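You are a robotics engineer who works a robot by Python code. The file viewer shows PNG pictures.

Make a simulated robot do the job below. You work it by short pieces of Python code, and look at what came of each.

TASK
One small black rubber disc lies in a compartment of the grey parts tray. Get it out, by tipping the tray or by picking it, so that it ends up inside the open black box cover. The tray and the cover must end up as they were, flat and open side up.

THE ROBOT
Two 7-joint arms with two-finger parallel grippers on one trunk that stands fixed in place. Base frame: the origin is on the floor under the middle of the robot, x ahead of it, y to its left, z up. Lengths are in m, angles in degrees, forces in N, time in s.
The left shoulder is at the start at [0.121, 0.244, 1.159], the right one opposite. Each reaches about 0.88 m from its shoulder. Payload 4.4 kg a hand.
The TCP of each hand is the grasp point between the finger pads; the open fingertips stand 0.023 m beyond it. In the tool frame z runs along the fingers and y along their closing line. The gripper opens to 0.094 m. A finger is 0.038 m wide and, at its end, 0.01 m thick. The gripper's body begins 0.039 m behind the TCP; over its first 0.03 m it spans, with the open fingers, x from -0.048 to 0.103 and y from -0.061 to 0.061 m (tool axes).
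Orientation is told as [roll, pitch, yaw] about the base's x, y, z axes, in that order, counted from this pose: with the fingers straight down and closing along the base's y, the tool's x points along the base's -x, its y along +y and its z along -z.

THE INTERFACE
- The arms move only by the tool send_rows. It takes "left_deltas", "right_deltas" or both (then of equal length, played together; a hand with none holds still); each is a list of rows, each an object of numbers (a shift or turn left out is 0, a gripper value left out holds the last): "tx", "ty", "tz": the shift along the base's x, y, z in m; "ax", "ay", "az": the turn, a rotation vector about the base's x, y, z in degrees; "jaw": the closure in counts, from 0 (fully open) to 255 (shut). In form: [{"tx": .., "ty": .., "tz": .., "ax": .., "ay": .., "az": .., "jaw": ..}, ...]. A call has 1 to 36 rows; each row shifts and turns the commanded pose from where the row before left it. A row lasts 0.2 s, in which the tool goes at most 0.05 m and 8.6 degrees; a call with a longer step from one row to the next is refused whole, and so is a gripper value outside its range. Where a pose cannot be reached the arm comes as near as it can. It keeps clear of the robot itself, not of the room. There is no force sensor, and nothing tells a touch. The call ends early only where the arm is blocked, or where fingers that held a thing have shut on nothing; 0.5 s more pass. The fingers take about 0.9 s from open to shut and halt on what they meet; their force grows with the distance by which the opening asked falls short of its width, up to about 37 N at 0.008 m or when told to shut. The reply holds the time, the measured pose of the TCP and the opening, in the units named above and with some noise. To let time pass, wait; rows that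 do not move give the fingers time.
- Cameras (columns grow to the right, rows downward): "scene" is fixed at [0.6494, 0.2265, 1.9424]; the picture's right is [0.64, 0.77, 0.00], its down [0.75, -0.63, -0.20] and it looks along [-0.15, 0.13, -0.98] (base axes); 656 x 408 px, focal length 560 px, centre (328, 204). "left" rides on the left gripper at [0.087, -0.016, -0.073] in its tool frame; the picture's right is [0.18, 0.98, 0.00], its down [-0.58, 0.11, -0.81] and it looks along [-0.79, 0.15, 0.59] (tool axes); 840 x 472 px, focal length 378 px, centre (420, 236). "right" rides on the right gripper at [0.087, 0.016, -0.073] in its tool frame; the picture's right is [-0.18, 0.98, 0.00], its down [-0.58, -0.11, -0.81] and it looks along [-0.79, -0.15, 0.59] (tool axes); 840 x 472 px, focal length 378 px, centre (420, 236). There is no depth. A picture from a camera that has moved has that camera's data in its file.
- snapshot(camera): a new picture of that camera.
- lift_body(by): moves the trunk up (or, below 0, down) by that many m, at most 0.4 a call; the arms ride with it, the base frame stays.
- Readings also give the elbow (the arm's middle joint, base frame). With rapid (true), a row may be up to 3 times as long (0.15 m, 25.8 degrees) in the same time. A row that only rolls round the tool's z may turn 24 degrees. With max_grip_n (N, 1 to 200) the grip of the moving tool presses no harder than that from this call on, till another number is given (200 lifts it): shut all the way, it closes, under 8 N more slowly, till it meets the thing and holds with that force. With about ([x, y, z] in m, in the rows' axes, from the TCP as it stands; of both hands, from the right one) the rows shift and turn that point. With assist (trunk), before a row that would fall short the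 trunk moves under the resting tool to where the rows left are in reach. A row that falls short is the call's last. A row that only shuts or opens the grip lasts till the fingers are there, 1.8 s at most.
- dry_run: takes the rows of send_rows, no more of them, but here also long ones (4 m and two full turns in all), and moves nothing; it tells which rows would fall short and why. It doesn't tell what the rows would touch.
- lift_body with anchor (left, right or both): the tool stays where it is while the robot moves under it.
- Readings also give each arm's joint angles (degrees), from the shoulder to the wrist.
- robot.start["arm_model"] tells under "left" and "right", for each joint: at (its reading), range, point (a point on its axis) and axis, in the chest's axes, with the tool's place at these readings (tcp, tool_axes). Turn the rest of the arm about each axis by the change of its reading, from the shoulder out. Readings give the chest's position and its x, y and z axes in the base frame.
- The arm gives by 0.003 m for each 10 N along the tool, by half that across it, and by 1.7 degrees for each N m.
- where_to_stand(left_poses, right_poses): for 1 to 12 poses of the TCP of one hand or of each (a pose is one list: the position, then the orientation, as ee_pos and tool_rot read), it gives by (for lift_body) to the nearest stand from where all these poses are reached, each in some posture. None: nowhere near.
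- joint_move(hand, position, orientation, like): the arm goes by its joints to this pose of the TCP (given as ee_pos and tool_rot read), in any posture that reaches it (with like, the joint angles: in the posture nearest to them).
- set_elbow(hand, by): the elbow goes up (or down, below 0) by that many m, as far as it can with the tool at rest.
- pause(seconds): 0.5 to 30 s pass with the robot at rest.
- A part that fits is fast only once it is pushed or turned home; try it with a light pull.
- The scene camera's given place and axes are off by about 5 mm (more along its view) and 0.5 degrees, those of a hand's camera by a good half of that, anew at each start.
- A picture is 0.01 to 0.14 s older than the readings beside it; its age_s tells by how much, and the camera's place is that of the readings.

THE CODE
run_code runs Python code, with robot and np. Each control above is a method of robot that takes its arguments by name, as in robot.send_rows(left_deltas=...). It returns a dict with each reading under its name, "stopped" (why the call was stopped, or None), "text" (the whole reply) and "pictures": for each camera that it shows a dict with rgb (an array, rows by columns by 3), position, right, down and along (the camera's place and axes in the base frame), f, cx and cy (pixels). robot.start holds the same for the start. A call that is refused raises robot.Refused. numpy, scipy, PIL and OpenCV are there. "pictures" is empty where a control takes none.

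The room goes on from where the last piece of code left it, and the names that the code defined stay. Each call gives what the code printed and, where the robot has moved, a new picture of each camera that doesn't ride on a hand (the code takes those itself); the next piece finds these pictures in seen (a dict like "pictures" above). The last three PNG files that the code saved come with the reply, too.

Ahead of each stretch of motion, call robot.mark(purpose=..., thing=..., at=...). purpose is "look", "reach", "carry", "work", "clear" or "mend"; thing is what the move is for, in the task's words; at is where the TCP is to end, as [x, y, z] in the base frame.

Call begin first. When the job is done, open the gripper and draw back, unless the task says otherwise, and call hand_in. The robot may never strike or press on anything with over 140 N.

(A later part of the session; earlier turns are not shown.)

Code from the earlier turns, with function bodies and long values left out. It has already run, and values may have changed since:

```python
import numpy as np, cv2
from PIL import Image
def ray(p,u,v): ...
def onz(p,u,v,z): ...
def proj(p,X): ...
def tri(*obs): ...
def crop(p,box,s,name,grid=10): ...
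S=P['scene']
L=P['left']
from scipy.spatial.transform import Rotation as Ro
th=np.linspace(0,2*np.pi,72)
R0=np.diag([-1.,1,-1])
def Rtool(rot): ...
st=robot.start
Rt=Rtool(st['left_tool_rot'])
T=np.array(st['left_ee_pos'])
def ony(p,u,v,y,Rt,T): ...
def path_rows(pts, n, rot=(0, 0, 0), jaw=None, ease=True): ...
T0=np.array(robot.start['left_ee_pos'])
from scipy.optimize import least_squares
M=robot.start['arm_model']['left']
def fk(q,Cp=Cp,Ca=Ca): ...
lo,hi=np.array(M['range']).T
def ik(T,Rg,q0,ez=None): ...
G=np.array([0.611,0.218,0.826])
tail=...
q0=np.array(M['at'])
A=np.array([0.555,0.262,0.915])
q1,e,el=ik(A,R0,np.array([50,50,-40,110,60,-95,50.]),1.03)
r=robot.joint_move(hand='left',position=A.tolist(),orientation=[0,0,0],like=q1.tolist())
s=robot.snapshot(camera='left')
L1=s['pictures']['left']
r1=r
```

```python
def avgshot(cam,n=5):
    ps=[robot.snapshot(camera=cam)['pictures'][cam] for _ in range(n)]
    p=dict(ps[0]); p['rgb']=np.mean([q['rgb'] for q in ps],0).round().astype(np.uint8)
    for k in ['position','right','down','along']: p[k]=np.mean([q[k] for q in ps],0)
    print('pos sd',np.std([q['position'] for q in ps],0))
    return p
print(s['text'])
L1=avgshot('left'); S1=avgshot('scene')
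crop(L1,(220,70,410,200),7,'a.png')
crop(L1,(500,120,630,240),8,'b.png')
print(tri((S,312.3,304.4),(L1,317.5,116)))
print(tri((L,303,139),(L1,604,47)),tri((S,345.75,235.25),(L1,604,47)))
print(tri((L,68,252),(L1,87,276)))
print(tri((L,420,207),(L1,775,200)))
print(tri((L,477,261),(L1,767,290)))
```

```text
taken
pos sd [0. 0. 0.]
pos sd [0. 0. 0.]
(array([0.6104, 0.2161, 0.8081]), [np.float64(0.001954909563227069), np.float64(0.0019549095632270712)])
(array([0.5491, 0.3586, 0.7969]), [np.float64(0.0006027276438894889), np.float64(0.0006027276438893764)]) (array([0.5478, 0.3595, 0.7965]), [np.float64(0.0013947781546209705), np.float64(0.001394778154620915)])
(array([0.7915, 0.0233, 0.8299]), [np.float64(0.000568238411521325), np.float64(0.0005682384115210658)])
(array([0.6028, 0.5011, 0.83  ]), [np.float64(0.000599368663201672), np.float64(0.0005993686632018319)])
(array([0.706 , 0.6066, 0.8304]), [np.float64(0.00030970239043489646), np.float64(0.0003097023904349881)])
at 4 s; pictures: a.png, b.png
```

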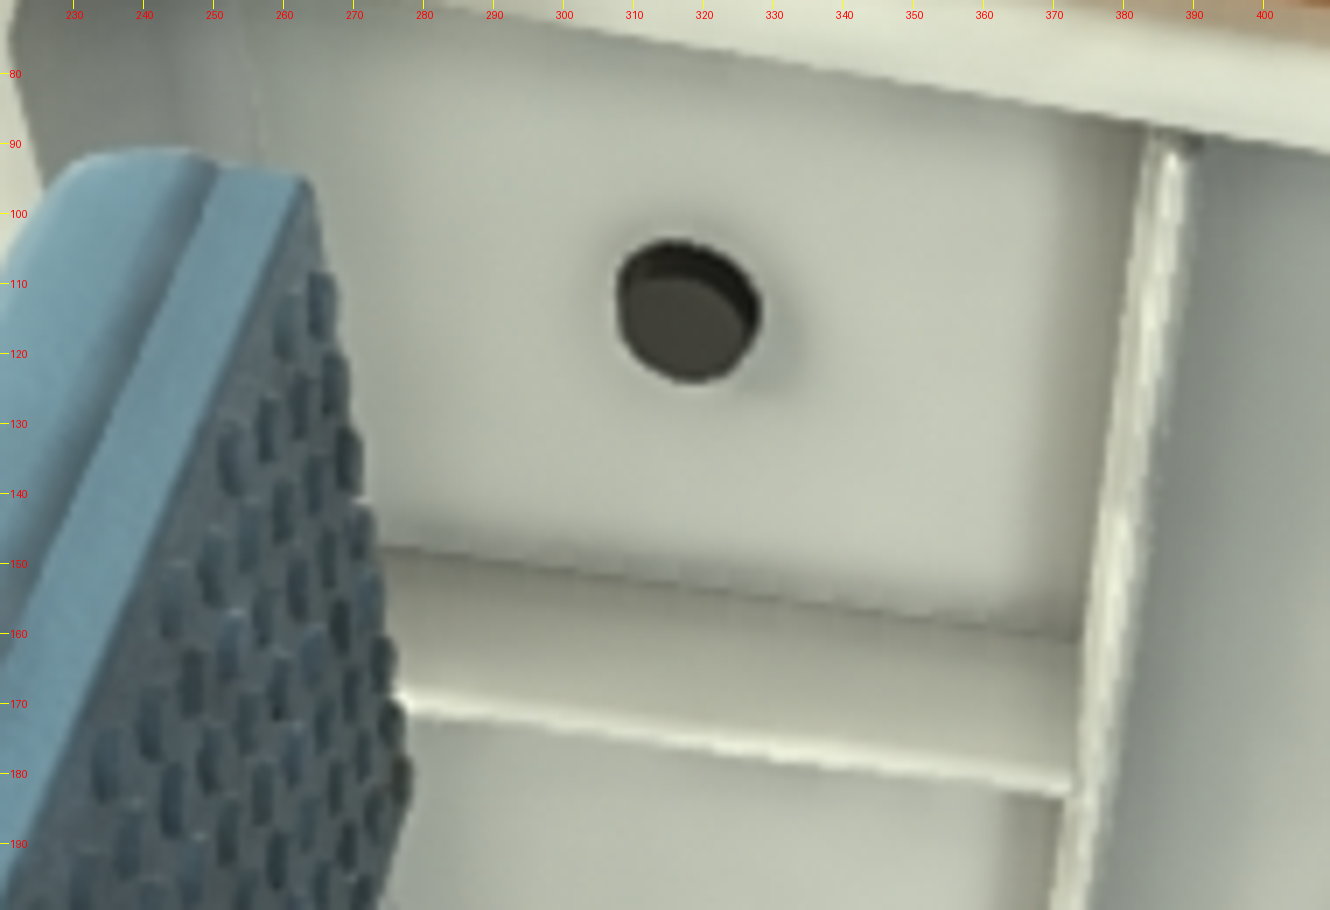

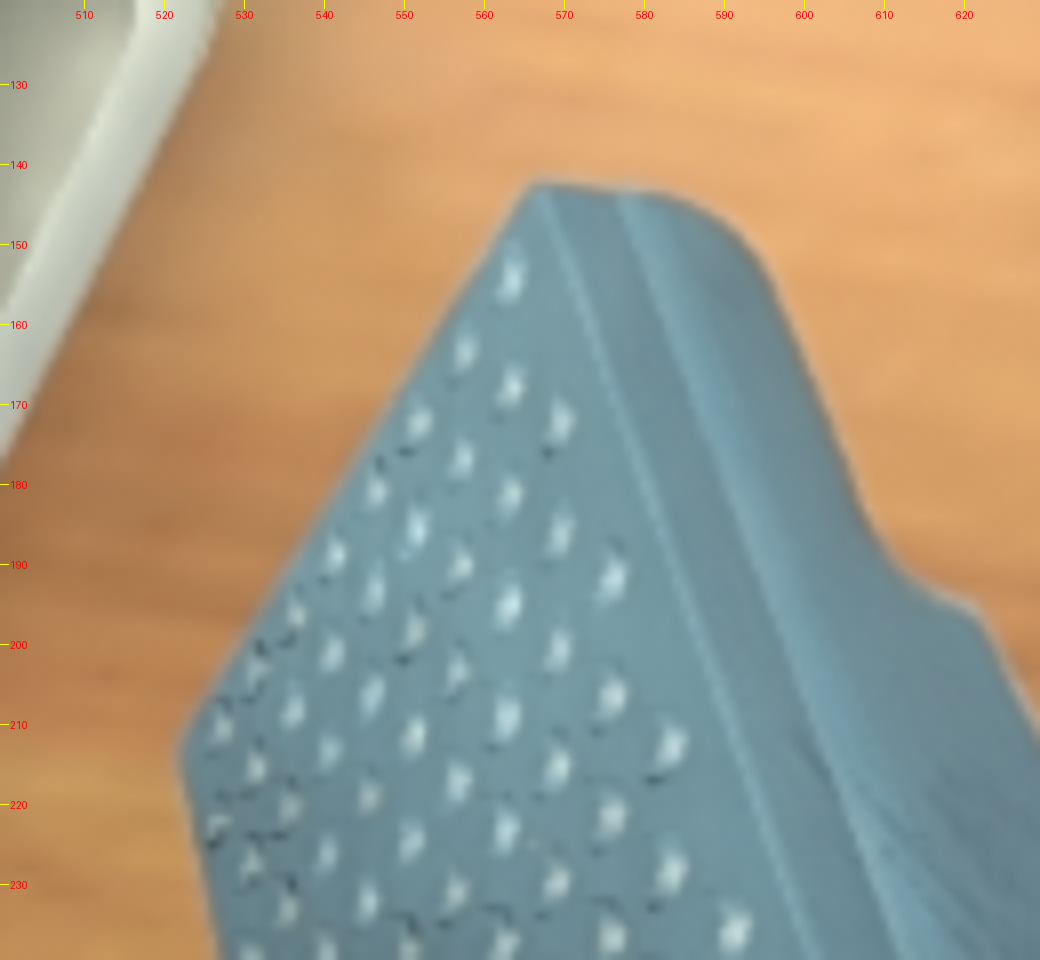

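```python
B=np.array([0.610,0.216,0.858])
cur=np.array(r1['left_ee_pos'])
rows=path_rows([cur,[0.600,0.224,0.880],B],6,jaw=(0,184))
print(robot.dry_run(left_deltas=rows+[dict(tz=-0.036)])['text'])
robot.mark(purpose='reach',thing='small black rubber disc',at=B.tolist())
r2=robot.send_rows(left_deltas=rows)
print(r2['text'])
L2=avgshot('left')
print({k:v for k,v in L2.items() if k!='rgb'})
Image.fromarray(L2['rgb']).resize((1680,944),Image.BICUBIC).save('l.png')
crop(L2,(290,20,530,240),5,'a.png')
```

```text
every row is in reach
time_s: 5.5
left_ee_pos: [0.6105, 0.2157, 0.8551]
left_tool_rot: [0.2, 0.2, 0.1]
left_width: 0.0262
left_joint angles: [56.7, 52.7, -41.8, 106.2, 64.1, -97.3, 54.5]
left_elbow: [0.3889, 0.4756, 0.9908]
right_ee_pos: [0.4388, -0.3089, 1.0624]
right_tool_rot: [0.0, -0.1, 0.1]
right_width: 0.0941
right_joint angles: [3.8, 127.4, 14.2, 137.2, 114.0, -62.5, 51.9]
right_elbow: [0.2228, -0.5375, 1.3707]
left joints allow a turn about the tool's z of: [230.0, -130.0]
trunk travel left (down, up): [-0.169, 0.219]
chest position: [0.11, 0.0009, 1.1619]
chest axes: [[0.9518, 0.0, -0.3068], [0.0, 1.0, 0.0], [0.3068, 0.0, 0.9518]]
pos sd [0. 0. 0.]
{'position': array([0.5235, 0.1999, 0.9302]), 'right': array([-0.1858,  0.9826,  0.003 ]), 'down': array([0.5843, 0.108 , 0.8043]), 'along': array([ 0.7901,  0.1512, -0.5942]), 'f': 378.2, 'cx': 420.0, 'cy': 236.0, 'age_s': 0.04}
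at 6 s; pictures: scene, l.png, a.png
```

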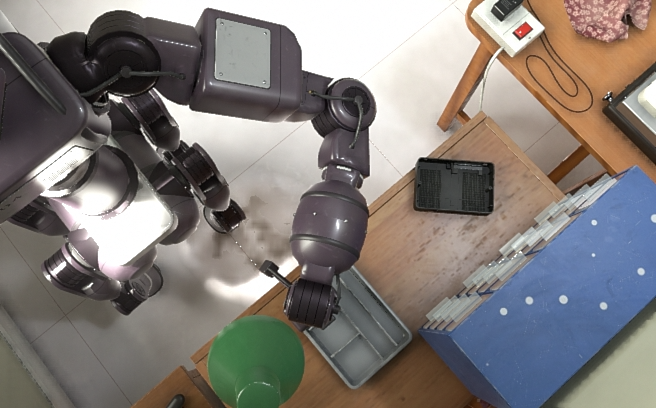

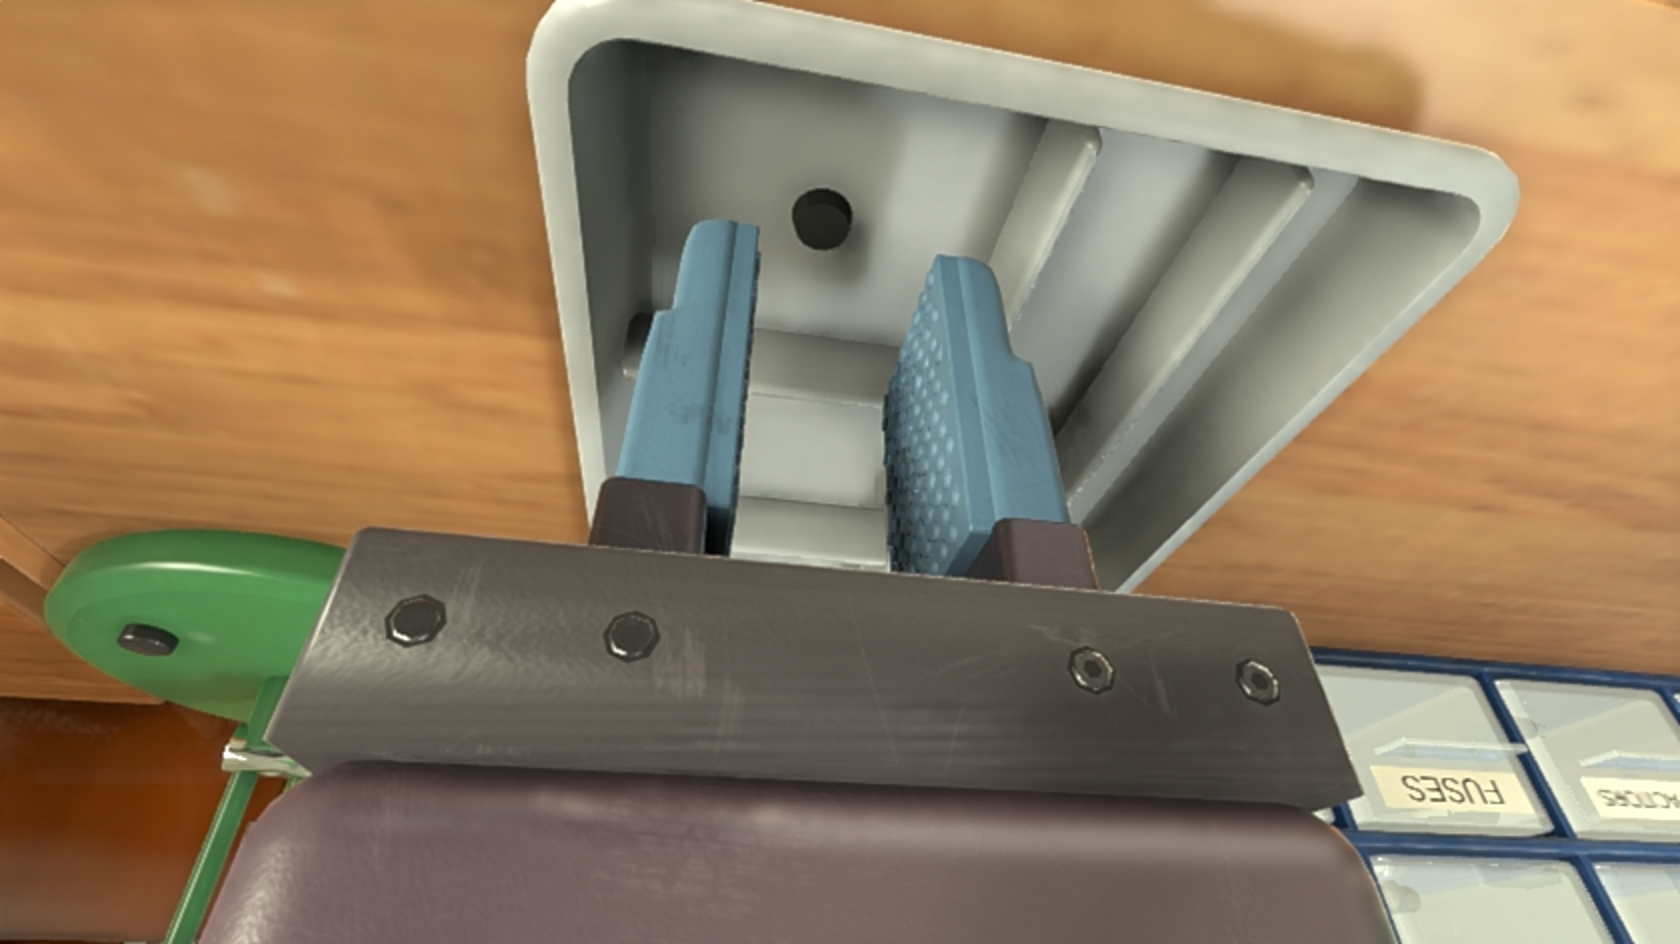

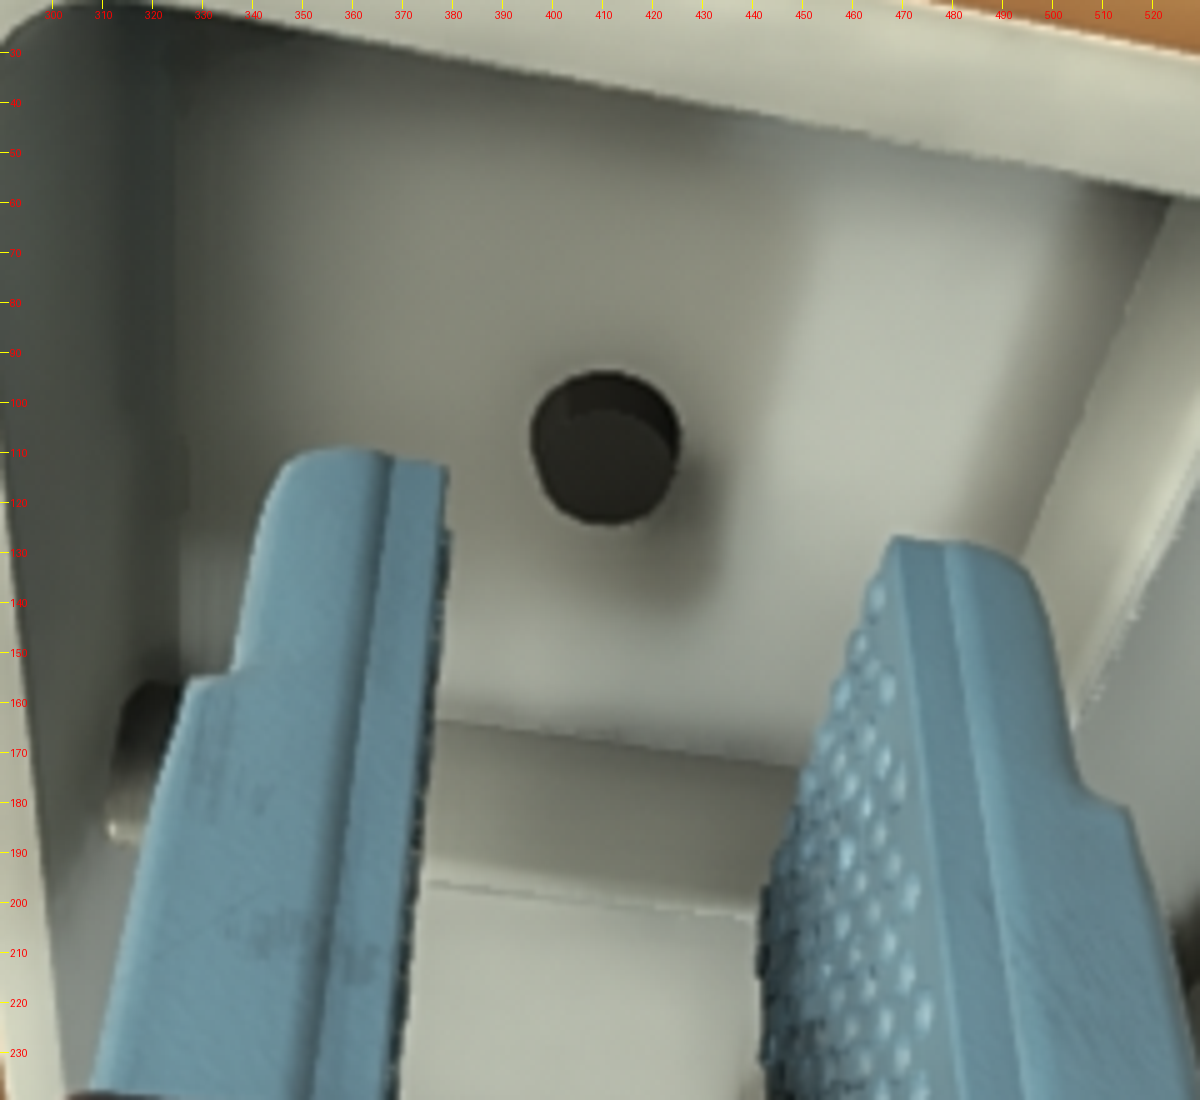

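```python
def contour(p,c,rad):
    g=p['rgb'].astype(float).mean(2)
    from scipy.ndimage import map_coordinates
    out=[]
    for t in np.linspace(0,2*np.pi,48,endpoint=False):
        rr=np.arange(rad*0.6,rad*1.4,0.1)
        v=map_coordinates(g,[c[1]+rr*np.sin(t),c[0]+rr*np.cos(t)],order=3)
        i=np.argmax(np.gradient(v)); out.append([c[0]+rr[i]*np.cos(t),c[1]+rr[i]*np.sin(t)])
    return np.array(out)
c1=contour(L1,(317.5,114),10); c2=contour(L2,(410.5,109),15)
print(c1.mean(0),c2.mean(0))
print(tri((L1,*((c1.max(0)+c1.min(0))/2)),(L2,*((c2.max(0)+c2.min(0))/2))))
Rt2=Rtool(r2['left_tool_rot']); T2=np.array(r2['left_ee_pos'])
print('cam in tool',Rt2.T@(L2['position']-T2), Rtool(r1['left_tool_rot']).T@(L1['position']-r1['left_ee_pos']), Rt.T@(L['position']-T))
def corr(p,x):
    Rc=np.array([p['right'],p['down'],p['along']]).T
    q=dict(p); q['position']=p['position']+Rc@x[:3]
    Rn=Rc@Ro.from_rotvec(x[3:6]).as_matrix()
    q['right'],q['down'],q['along']=Rn.T
    q['cx']=p['cx']-.5;q['cy']=p['cy']-.5
    return q
dirs=np.array([[np.cos(t),np.sin(t)] for t in np.linspace(0,2*np.pi,16,endpoint=False)])
def sil(p,D,r,h):
    ring=np.stack([r*np.cos(th),r*np.sin(th),0*th],1)
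    uv=proj(p,np.r_[D+ring,D+ring+[0,0,h]]); return (uv@dirs.T).max(0)
fo=[(1,-0.0469,(263,94.5)),(1,0.0469,(566,142)),(-1,0.0469,(521.5,213.5)),(1,-0.0131,(379,112.5)),(1,0.0131,(468,126.5))]
feats=[[(L,303,139),(L1,604,47)],[(L,68,252),(L1,87,276),(L2,73.5,319.5)],[(L,477,261),(L1,767,290)]]
def res(x):
    r=[*x[:3]/0.003,*x[3:6]/np.radians(0.3)]
    D=x[6:9]
    for p,c in [(L1,c1),(L2,c2)]:
        r+=list((sil(corr(p,x),D,x[9],x[10])-(c@dirs.T).max(0))/2)
    for sx,y,uv in fo:
        r+=list((proj(corr(L2,x),T2+Rt2@np.array([sx*x[11],y+np.sign(y)*x[13],x[12]]))-uv)/0.7)
    r+=[(x[11]-0.0185)/0.001,(x[12]-0.023)/0.0005,x[13]/0.001]
    for i,f in enumerate(feats):
        for p,u,v in f: r+=list((proj(corr(p,x),x[14+3*i:17+3*i])-(u,v))/1.5)
    return r
x0=np.r_[np.zeros(6),0.61,0.216,0.802,0.0055,0.004,0.018,0.023,0,0.549,0.3586,0.797,0.7915,0.023,0.83,0.706,0.6066,0.83]
so=least_squares(res,x0,x_scale=0.001); X=so.x
print(X[:3],np.degrees(X[3:6]),'disc',X[6:11],'finger',X[11:14],X[14:],so.cost)
print(np.sqrt(np.diag(np.linalg.inv(so.jac.T@so.jac)))[:14])
q=corr(L2,X); zf=X[8]
print('far divider foot',onz(q,377,163,zf),onz(q,448,173,zf))
print('side divider foot',onz(q,524,60,zf),onz(q,494,130,zf),'wall foot',onz(q,325,60,zf))
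print('near rim',onz(q,430,41,0.822))
q=corr(L1,X)
print('far divider foot',onz(q,274,147.5,zf),onz(q,372,160,zf),'near rim',onz(q,340,80,0.822))
```

```text
[317.5381 113.9916] [410.5555 108.9922]
(array([0.6127, 0.2134, 0.8023]), [np.float64(0.0004521901210238346), np.float64(0.0004521901210236985)])
cam in tool [ 0.0873 -0.0154 -0.0748] [ 0.0864 -0.0153 -0.0734] [ 0.0859 -0.0164 -0.0755]
[ 0.0011 -0.0007 -0.0027] [0.2728 0.0146 0.1083] disc [0.6092 0.2142 0.8011 0.0057 0.0034] finger [0.0186 0.023  0.0009] [0.5456 0.3598 0.7966 0.7989 0.0158 0.8229 0.703  0.608  0.8304] 3.688502737137109
[0.0004 0.0006 0.0008 0.0033 0.003  0.0025 0.0015 0.0003 0.0023 0.0004
 0.0015 0.0002 0.0005 0.0002]
far divider foot [0.641  0.204  0.8011] [0.6412 0.2375 0.8011]
side divider foot [0.5829 0.2506 0.8011] [0.6138 0.2504 0.8011] wall foot [0.5958 0.1812 0.8011]
near rim [0.5726 0.2138 0.822 ]
far divider foot [0.6418 0.1858 0.8011] [0.6409 0.2485 0.8011] near rim [0.5732 0.2287 0.822 ]
at 6 s; pictures: none, as the robot has not moved
```

```python
cur=np.array([0.6101,0.2160,0.8563]); G=np.array([0.6095,0.2145,0.8238])
robot.mark(purpose='reach',thing='small black rubber disc',at=G.tolist())
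d=G-cur
rows=[dict(tx=float(d[0]*w),ty=float(d[1]*w),tz=float(d[2]*w)) for w in [0.22,0.34,0.25,0.13,0.06]]
r3=robot.send_rows(left_deltas=rows)
print(r3['text'])
L3=avgshot('left')
print({k:v for k,v in L3.items() if k!='rgb'})
Image.fromarray(L3['rgb']).resize((1680,944),Image.BICUBIC).save('l.png')
crop(L3,(310,70,530,240),6,'a.png')
```

```text
time_s: 6.9
left_ee_pos: [0.61, 0.2139, 0.8273]
left_tool_rot: [0.0, 0.0, 0.1]
left_width: 0.0262
left_joint angles: [55.0, 51.3, -43.2, 104.3, 61.4, -94.5, 53.4]
left_elbow: [0.3804, 0.475, 0.9771]
right_ee_pos: [0.4384, -0.3091, 1.0621]
right_tool_rot: [0.0, -0.1, 0.1]
right_width: 0.0941
right_joint angles: [3.6, 127.5, 14.2, 137.2, 114.0, -62.4, 51.8]
right_elbow: [0.2228, -0.5375, 1.3707]
left joints allow a turn about the tool's z of: [230.0, -130.0]
trunk travel left (down, up): [-0.169, 0.219]
chest position: [0.1082, -0.0001, 1.1608]
chest axes: [[0.9521, 0.0001, -0.3057], [0.0, 1.0, 0.0002], [0.3057, -0.0002, 0.9521]]
pos sd [0. 0. 0.]
{'position': array([0.5239, 0.1973, 0.9012]), 'right': array([-0.1859,  0.9826, -0.0007]), 'down': array([0.5806, 0.1105, 0.8067]), 'along': array([ 0.7927,  0.1495, -0.591 ]), 'f': 378.2, 'cx': 420.0, 'cy': 236.0, 'age_s': 0.036}
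at 7 s; pictures: scene, l.png, a.png
```

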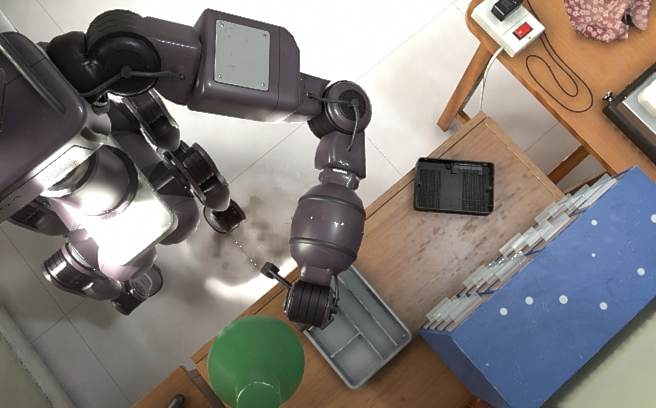

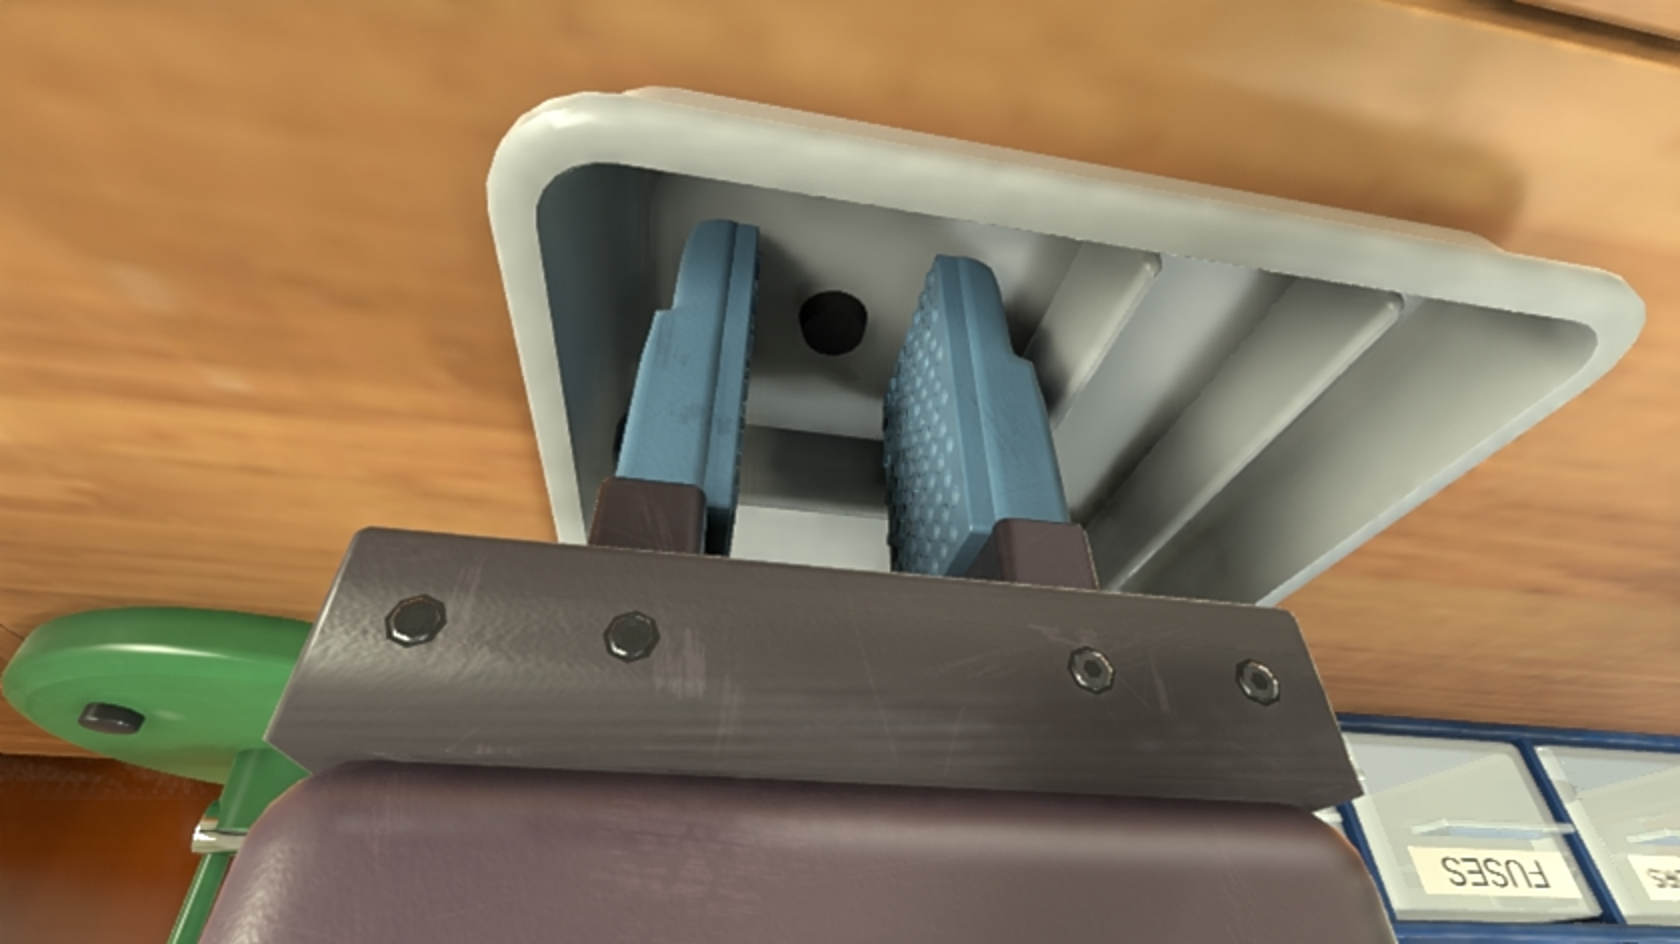

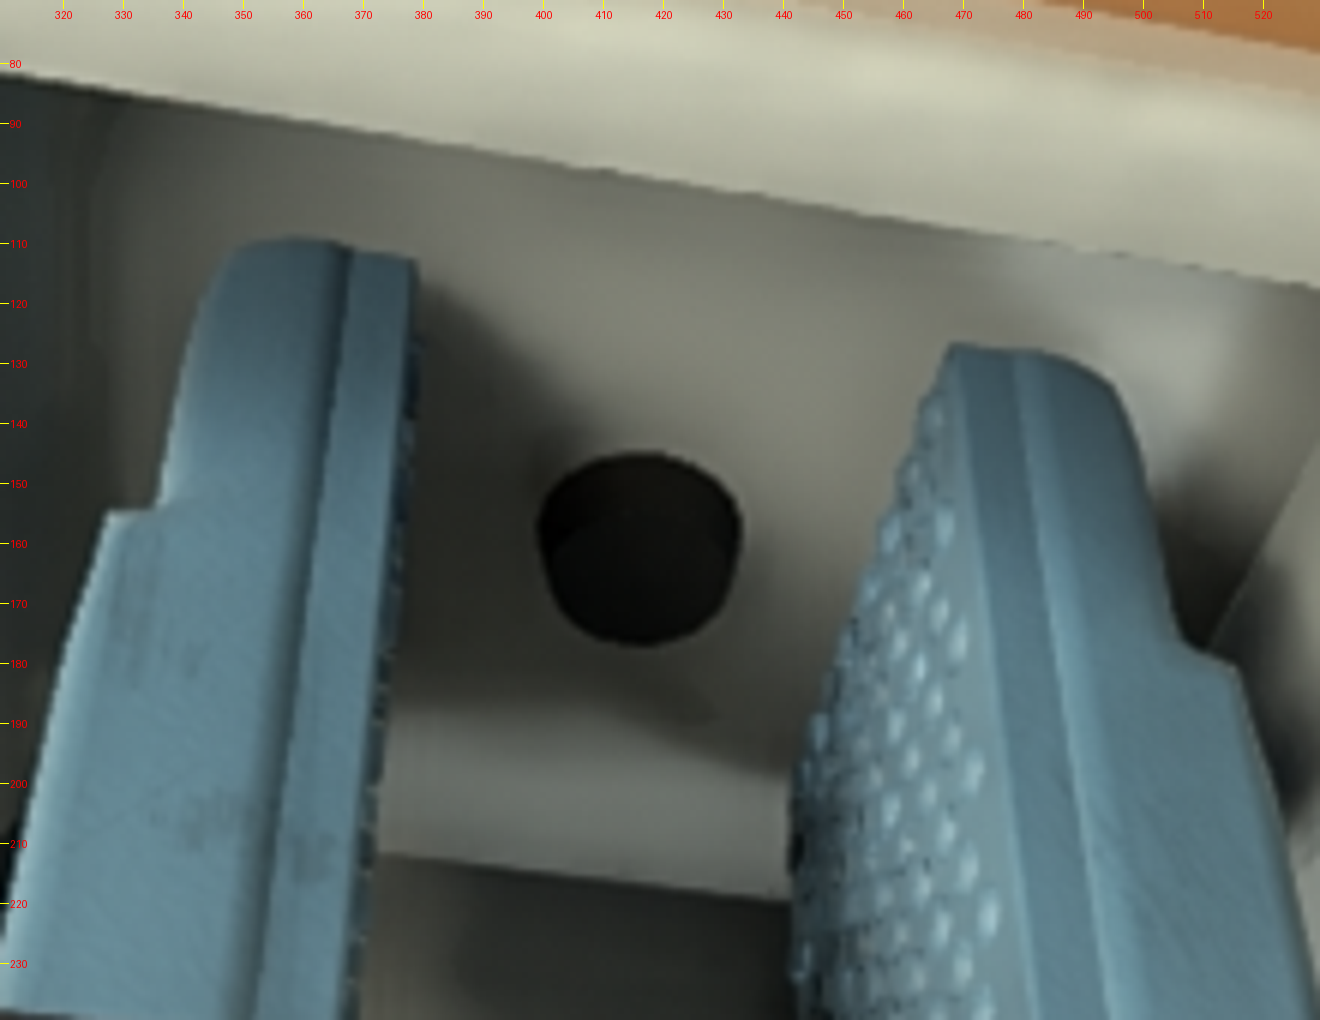

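```python
robot.mark(purpose='reach',thing='small black rubber disc',at=[0.6095,0.2145,0.827])
r4=robot.send_rows(left_deltas=[dict(tz=0.002,jaw=255),dict(jaw=255),dict(jaw=255),dict(jaw=255)],max_grip_n=10)
print(r4['text'])
L4=avgshot('left')
print({k:v for k,v in L4.items() if k!='rgb'})
crop(L4,(310,70,530,240),6,'a.png')
```

```text
time_s: 8.2
left_ee_pos: [0.6097, 0.2143, 0.8275]
left_tool_rot: [0.0, 0.1, 0.1]
left_width: 0.0117
left_joint angles: [55.0, 51.4, -43.2, 104.3, 61.4, -94.5, 53.4]
left_elbow: [0.3795, 0.473, 0.9767]
right_ee_pos: [0.4386, -0.3089, 1.0624]
right_tool_rot: [0.0, -0.1, 0.1]
right_width: 0.0941
right_joint angles: [3.8, 127.4, 14.2, 137.2, 114.0, -62.5, 51.8]
right_elbow: [0.2228, -0.5375, 1.3707]
left joints allow a turn about the tool's z of: [230.0, -130.0]
trunk travel left (down, up): [-0.169, 0.219]
chest position: [0.1086, 0.0001, 1.1605]
chest axes: [[0.9519, 0.0, -0.3066], [0.0, 1.0, 0.0], [0.3066, 0.0, 0.9519]]
pos sd [0. 0. 0.]
{'position': array([0.5236, 0.1996, 0.9007]), 'right': array([-0.1854,  0.9826, -0.0012]), 'down': array([0.5821, 0.1108, 0.8056]), 'along': array([ 0.7917,  0.1488, -0.5926]), 'f': 378.2, 'cx': 420.0, 'cy': 236.0, 'age_s': 0.049}
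at 8 s; pictures: scene, a.png
```

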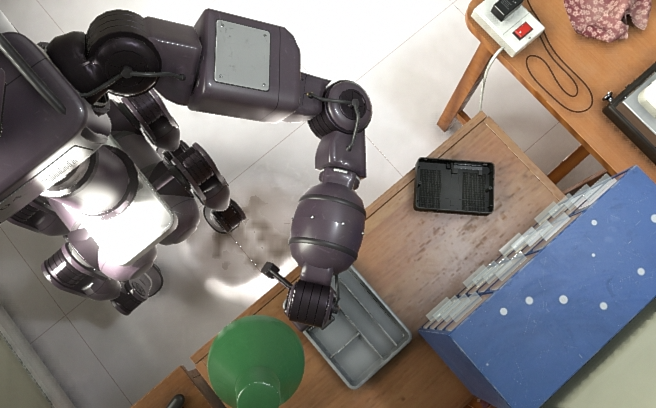

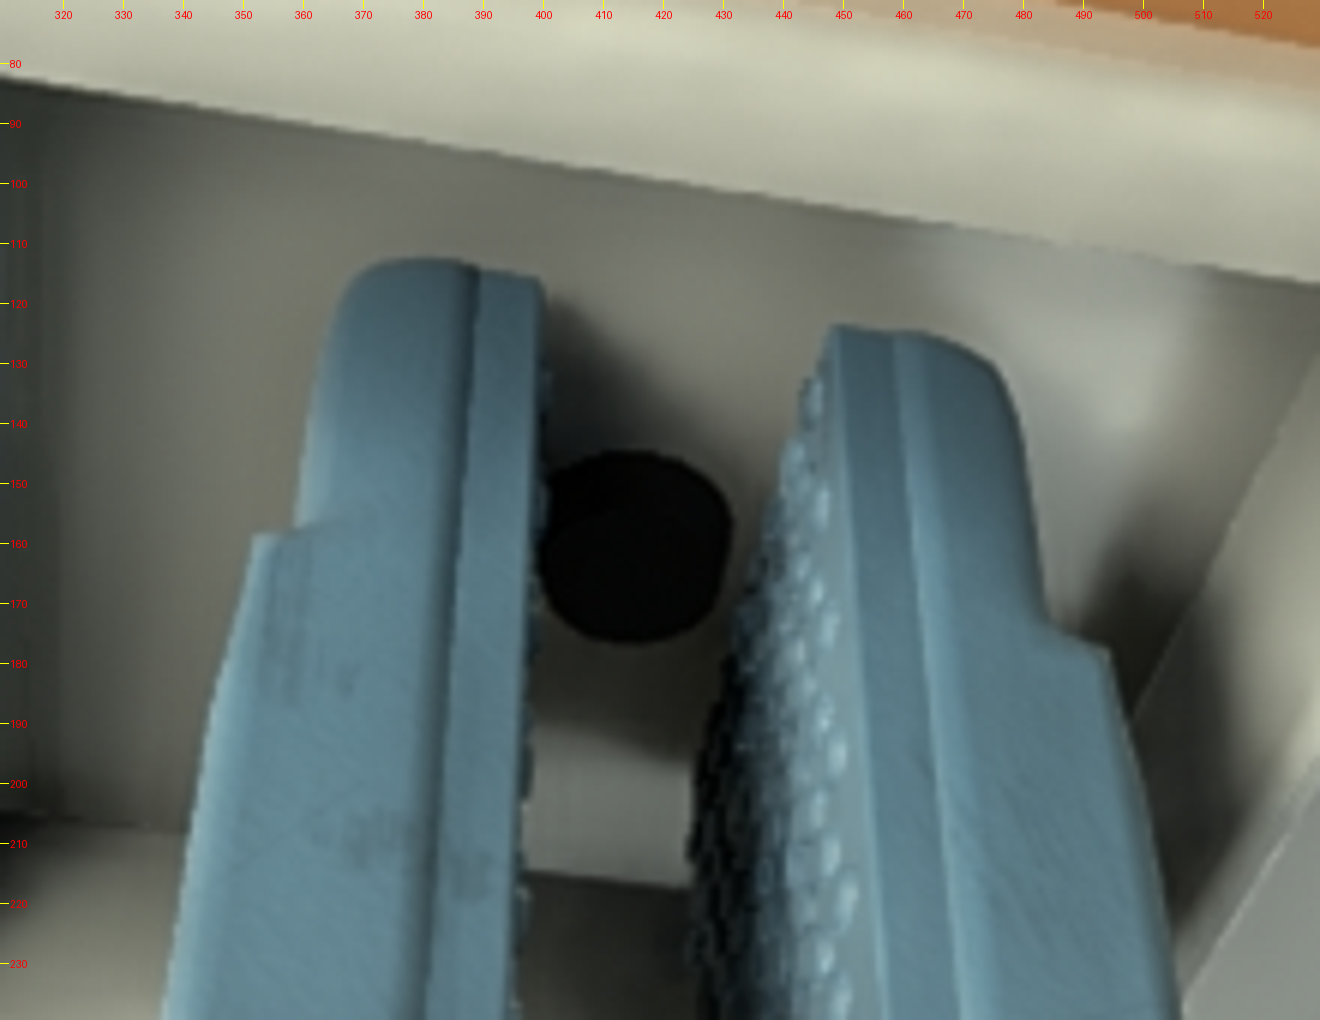

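```python
robot.mark(purpose='carry',thing='small black rubber disc',at=[0.6095,0.2175,0.866])
r5=robot.send_rows(left_deltas=[dict(tz=0.0015),dict(tz=0.004),dict(tz=0.011),dict(tz=0.014,ty=0.001),dict(tz=0.0097,ty=0.002)])
print(r5['text'])
L5=avgshot('left')
crop(L5,(310,20,530,240),5,'a.png')
crop(S1,(400,140,510,230),10,'b.png')
```

```text
time_s: 9.6
left_ee_pos: [0.6098, 0.2188, 0.8663]
left_tool_rot: [0.0, 0.0, 0.1]
left_width: 0.011
left_joint angles: [56.7, 53.4, -40.7, 107.2, 64.8, -98.0, 54.5]
left_elbow: [0.3886, 0.4844, 0.9925]
right_ee_pos: [0.4386, -0.3089, 1.0625]
right_tool_rot: [0.0, -0.1, 0.1]
right_width: 0.0941
right_joint angles: [3.8, 127.4, 14.2, 137.2, 114.0, -62.5, 51.8]
right_elbow: [0.2228, -0.5375, 1.3707]
left joints allow a turn about the tool's z of: [230.0, -130.0]
trunk travel left (down, up): [-0.169, 0.219]
chest position: [0.1086, 0.0001, 1.1606]
chest axes: [[0.9519, 0.0, -0.3065], [0.0, 1.0, 0.0], [0.3065, 0.0, 0.9519]]
pos sd [0. 0. 0.]
at 10 s; pictures: scene, a.png, b.png
```

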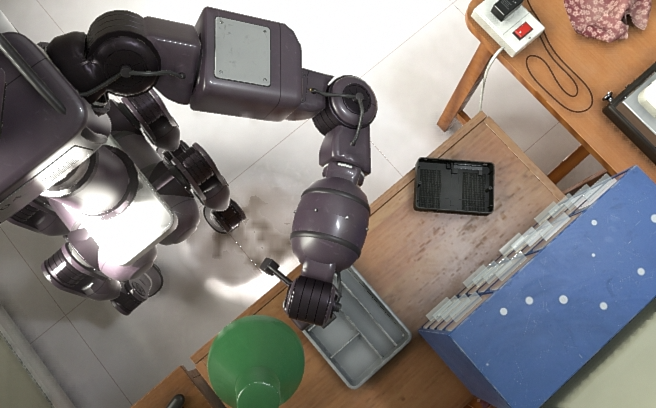

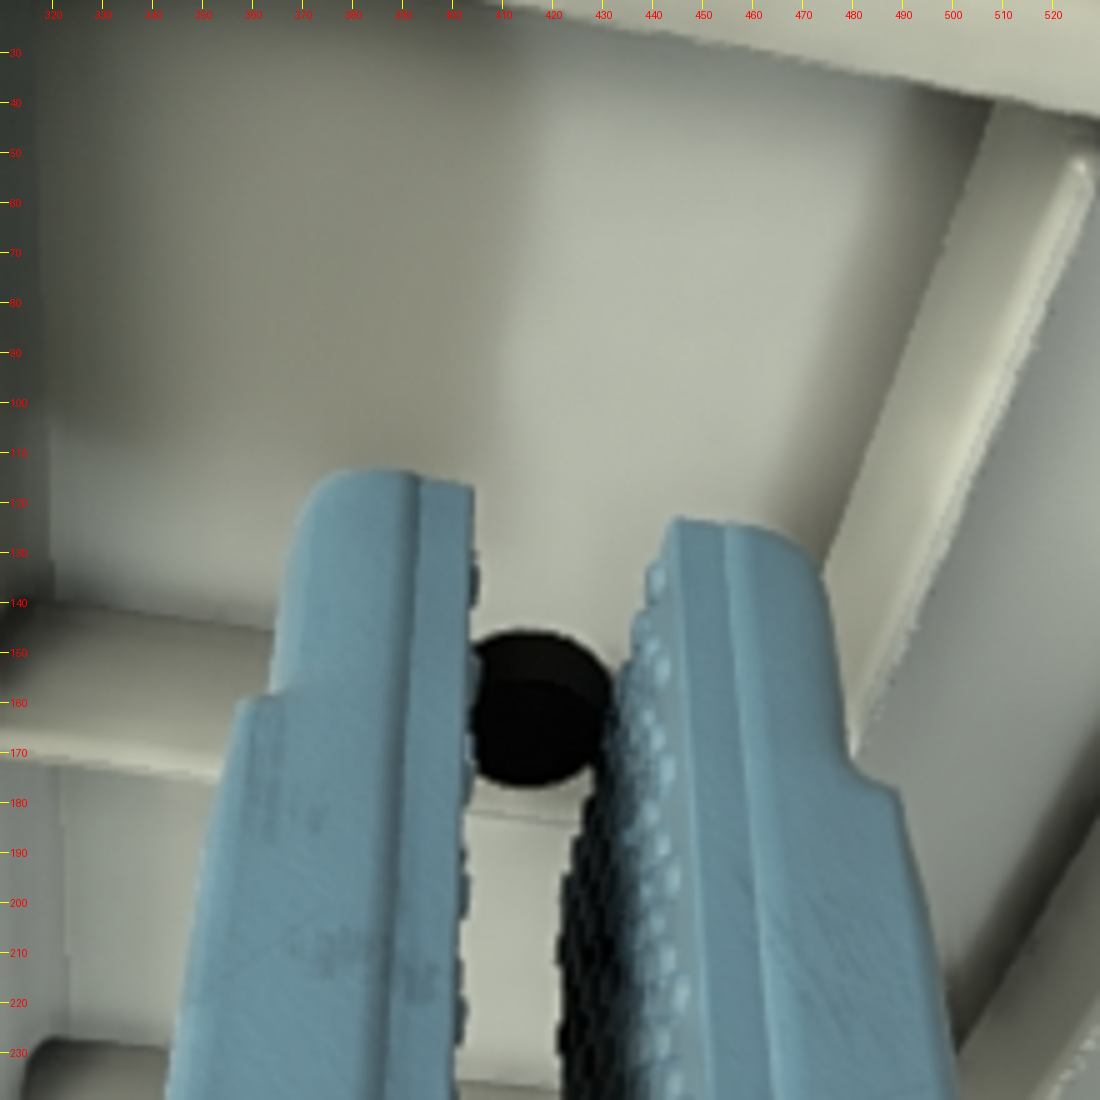

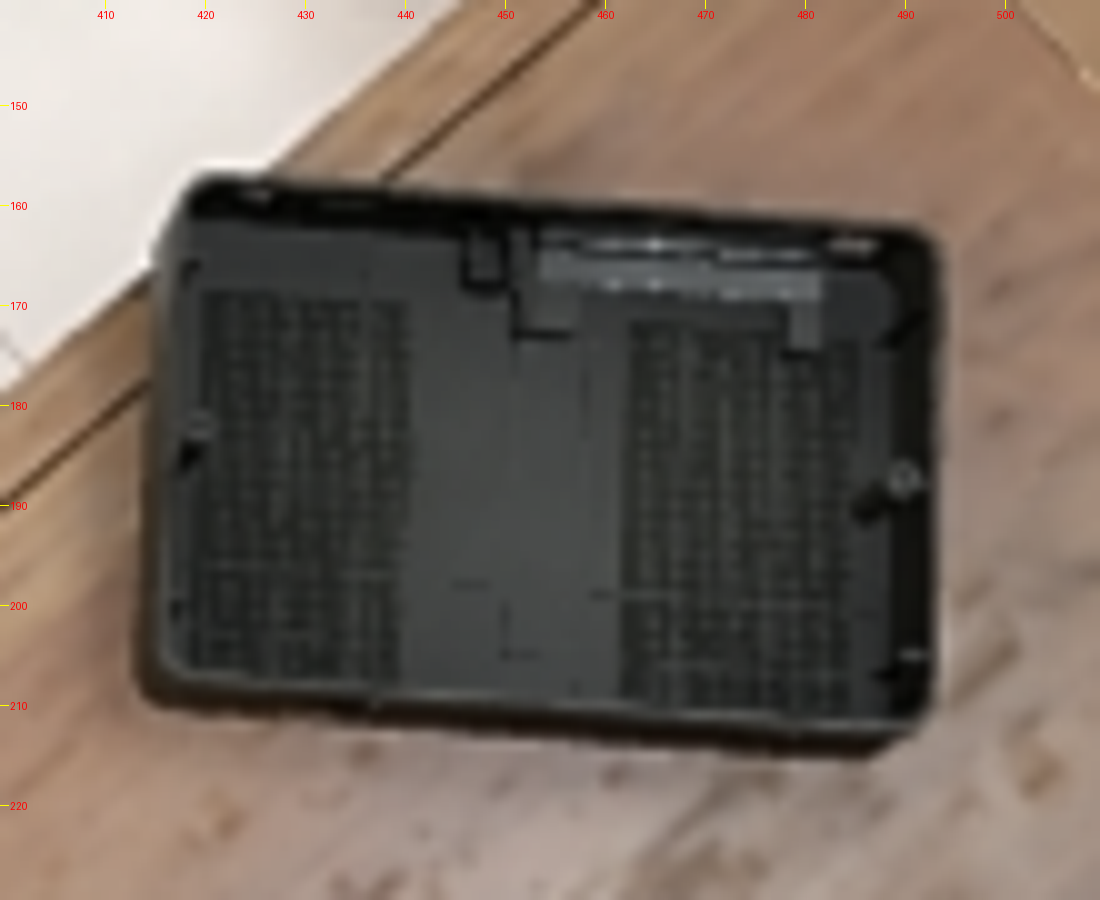

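```python
print(onz(S1,451.5,189,0.803))
cur=np.array([0.6095,0.2175,0.866]); C=np.array([0.617,0.587,0.827])
rows=path_rows([cur,[0.611,0.30,0.885],[0.615,0.50,0.90],[0.617,0.587,0.915],[0.617,0.587,0.875],C+[0,0,0.003]],14)+[dict(tz=-0.003)]
Q=cur+np.cumsum([[r.get('tx',0),r.get('ty',0),r['tz']] for r in rows],0); print(Q)
dr=robot.dry_run(left_deltas=rows); print(dr['text'])
ok=dr['text'].startswith('every') and all(q[2]>0.872 for q in Q if 0.3<q[1]<0.565)
if ok:
    robot.mark(purpose='carry',thing='small black rubber disc',at=C.tolist())
    r6=robot.send_rows(left_deltas=rows)
    print(r6['text'])
    L6=avgshot('left'); print(L6['position'])
    Image.fromarray(L6['rgb']).resize((1680,944),Image.BICUBIC).save('l.png')
    crop(L6,(310,70,530,240),6,'a.png')
```

```text
[0.6153 0.5915 0.803 ]
[[0.6097 0.2267 0.868 ]
 [0.61   0.2451 0.8714]
 [0.6105 0.273  0.8758]
 [0.6113 0.3102 0.8808]
 [0.612  0.3475 0.8852]
 [0.6128 0.3848 0.8891]
 [0.6135 0.4223 0.8923]
 [0.6143 0.4597 0.8946]
 [0.6151 0.4973 0.8953]
 [0.6159 0.5347 0.8928]
 [0.6166 0.5701 0.8811]
 [0.617  0.5851 0.858 ]
 [0.617  0.5869 0.8394]
 [0.617  0.587  0.83  ]
 [0.617  0.587  0.827 ]]
every row is in reach
time_s: 12.8
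left_ee_pos: [0.6166, 0.5875, 0.8265]
left_tool_rot: [0.0, 0.1, 0.1]
left_width: 0.011
left_joint angles: [39.1, 74.4, -27.7, 75.1, 77.6, -79.4, 4.1]
left_elbow: [0.2751, 0.5823, 1.0591]
right_ee_pos: [0.4387, -0.3089, 1.0624]
right_tool_rot: [0.0, -0.1, 0.1]
right_width: 0.0941
right_joint angles: [3.2, 127.6, 14.3, 137.1, 114.0, -62.1, 51.7]
right_elbow: [0.2217, -0.5365, 1.3742]
left joints allow a turn about the tool's z of: [170.0, -170.0]
trunk travel left (down, up): [-0.169, 0.219]
chest position: [0.1086, 0.0009, 1.1625]
chest axes: [[0.9527, 0.0, -0.304], [0.0, 1.0, 0.0], [0.304, 0.0, 0.9527]]
pos sd [0. 0. 0.]
[0.5303 0.573  0.9014]
at 13 s; pictures: scene, l.png, a.png
```

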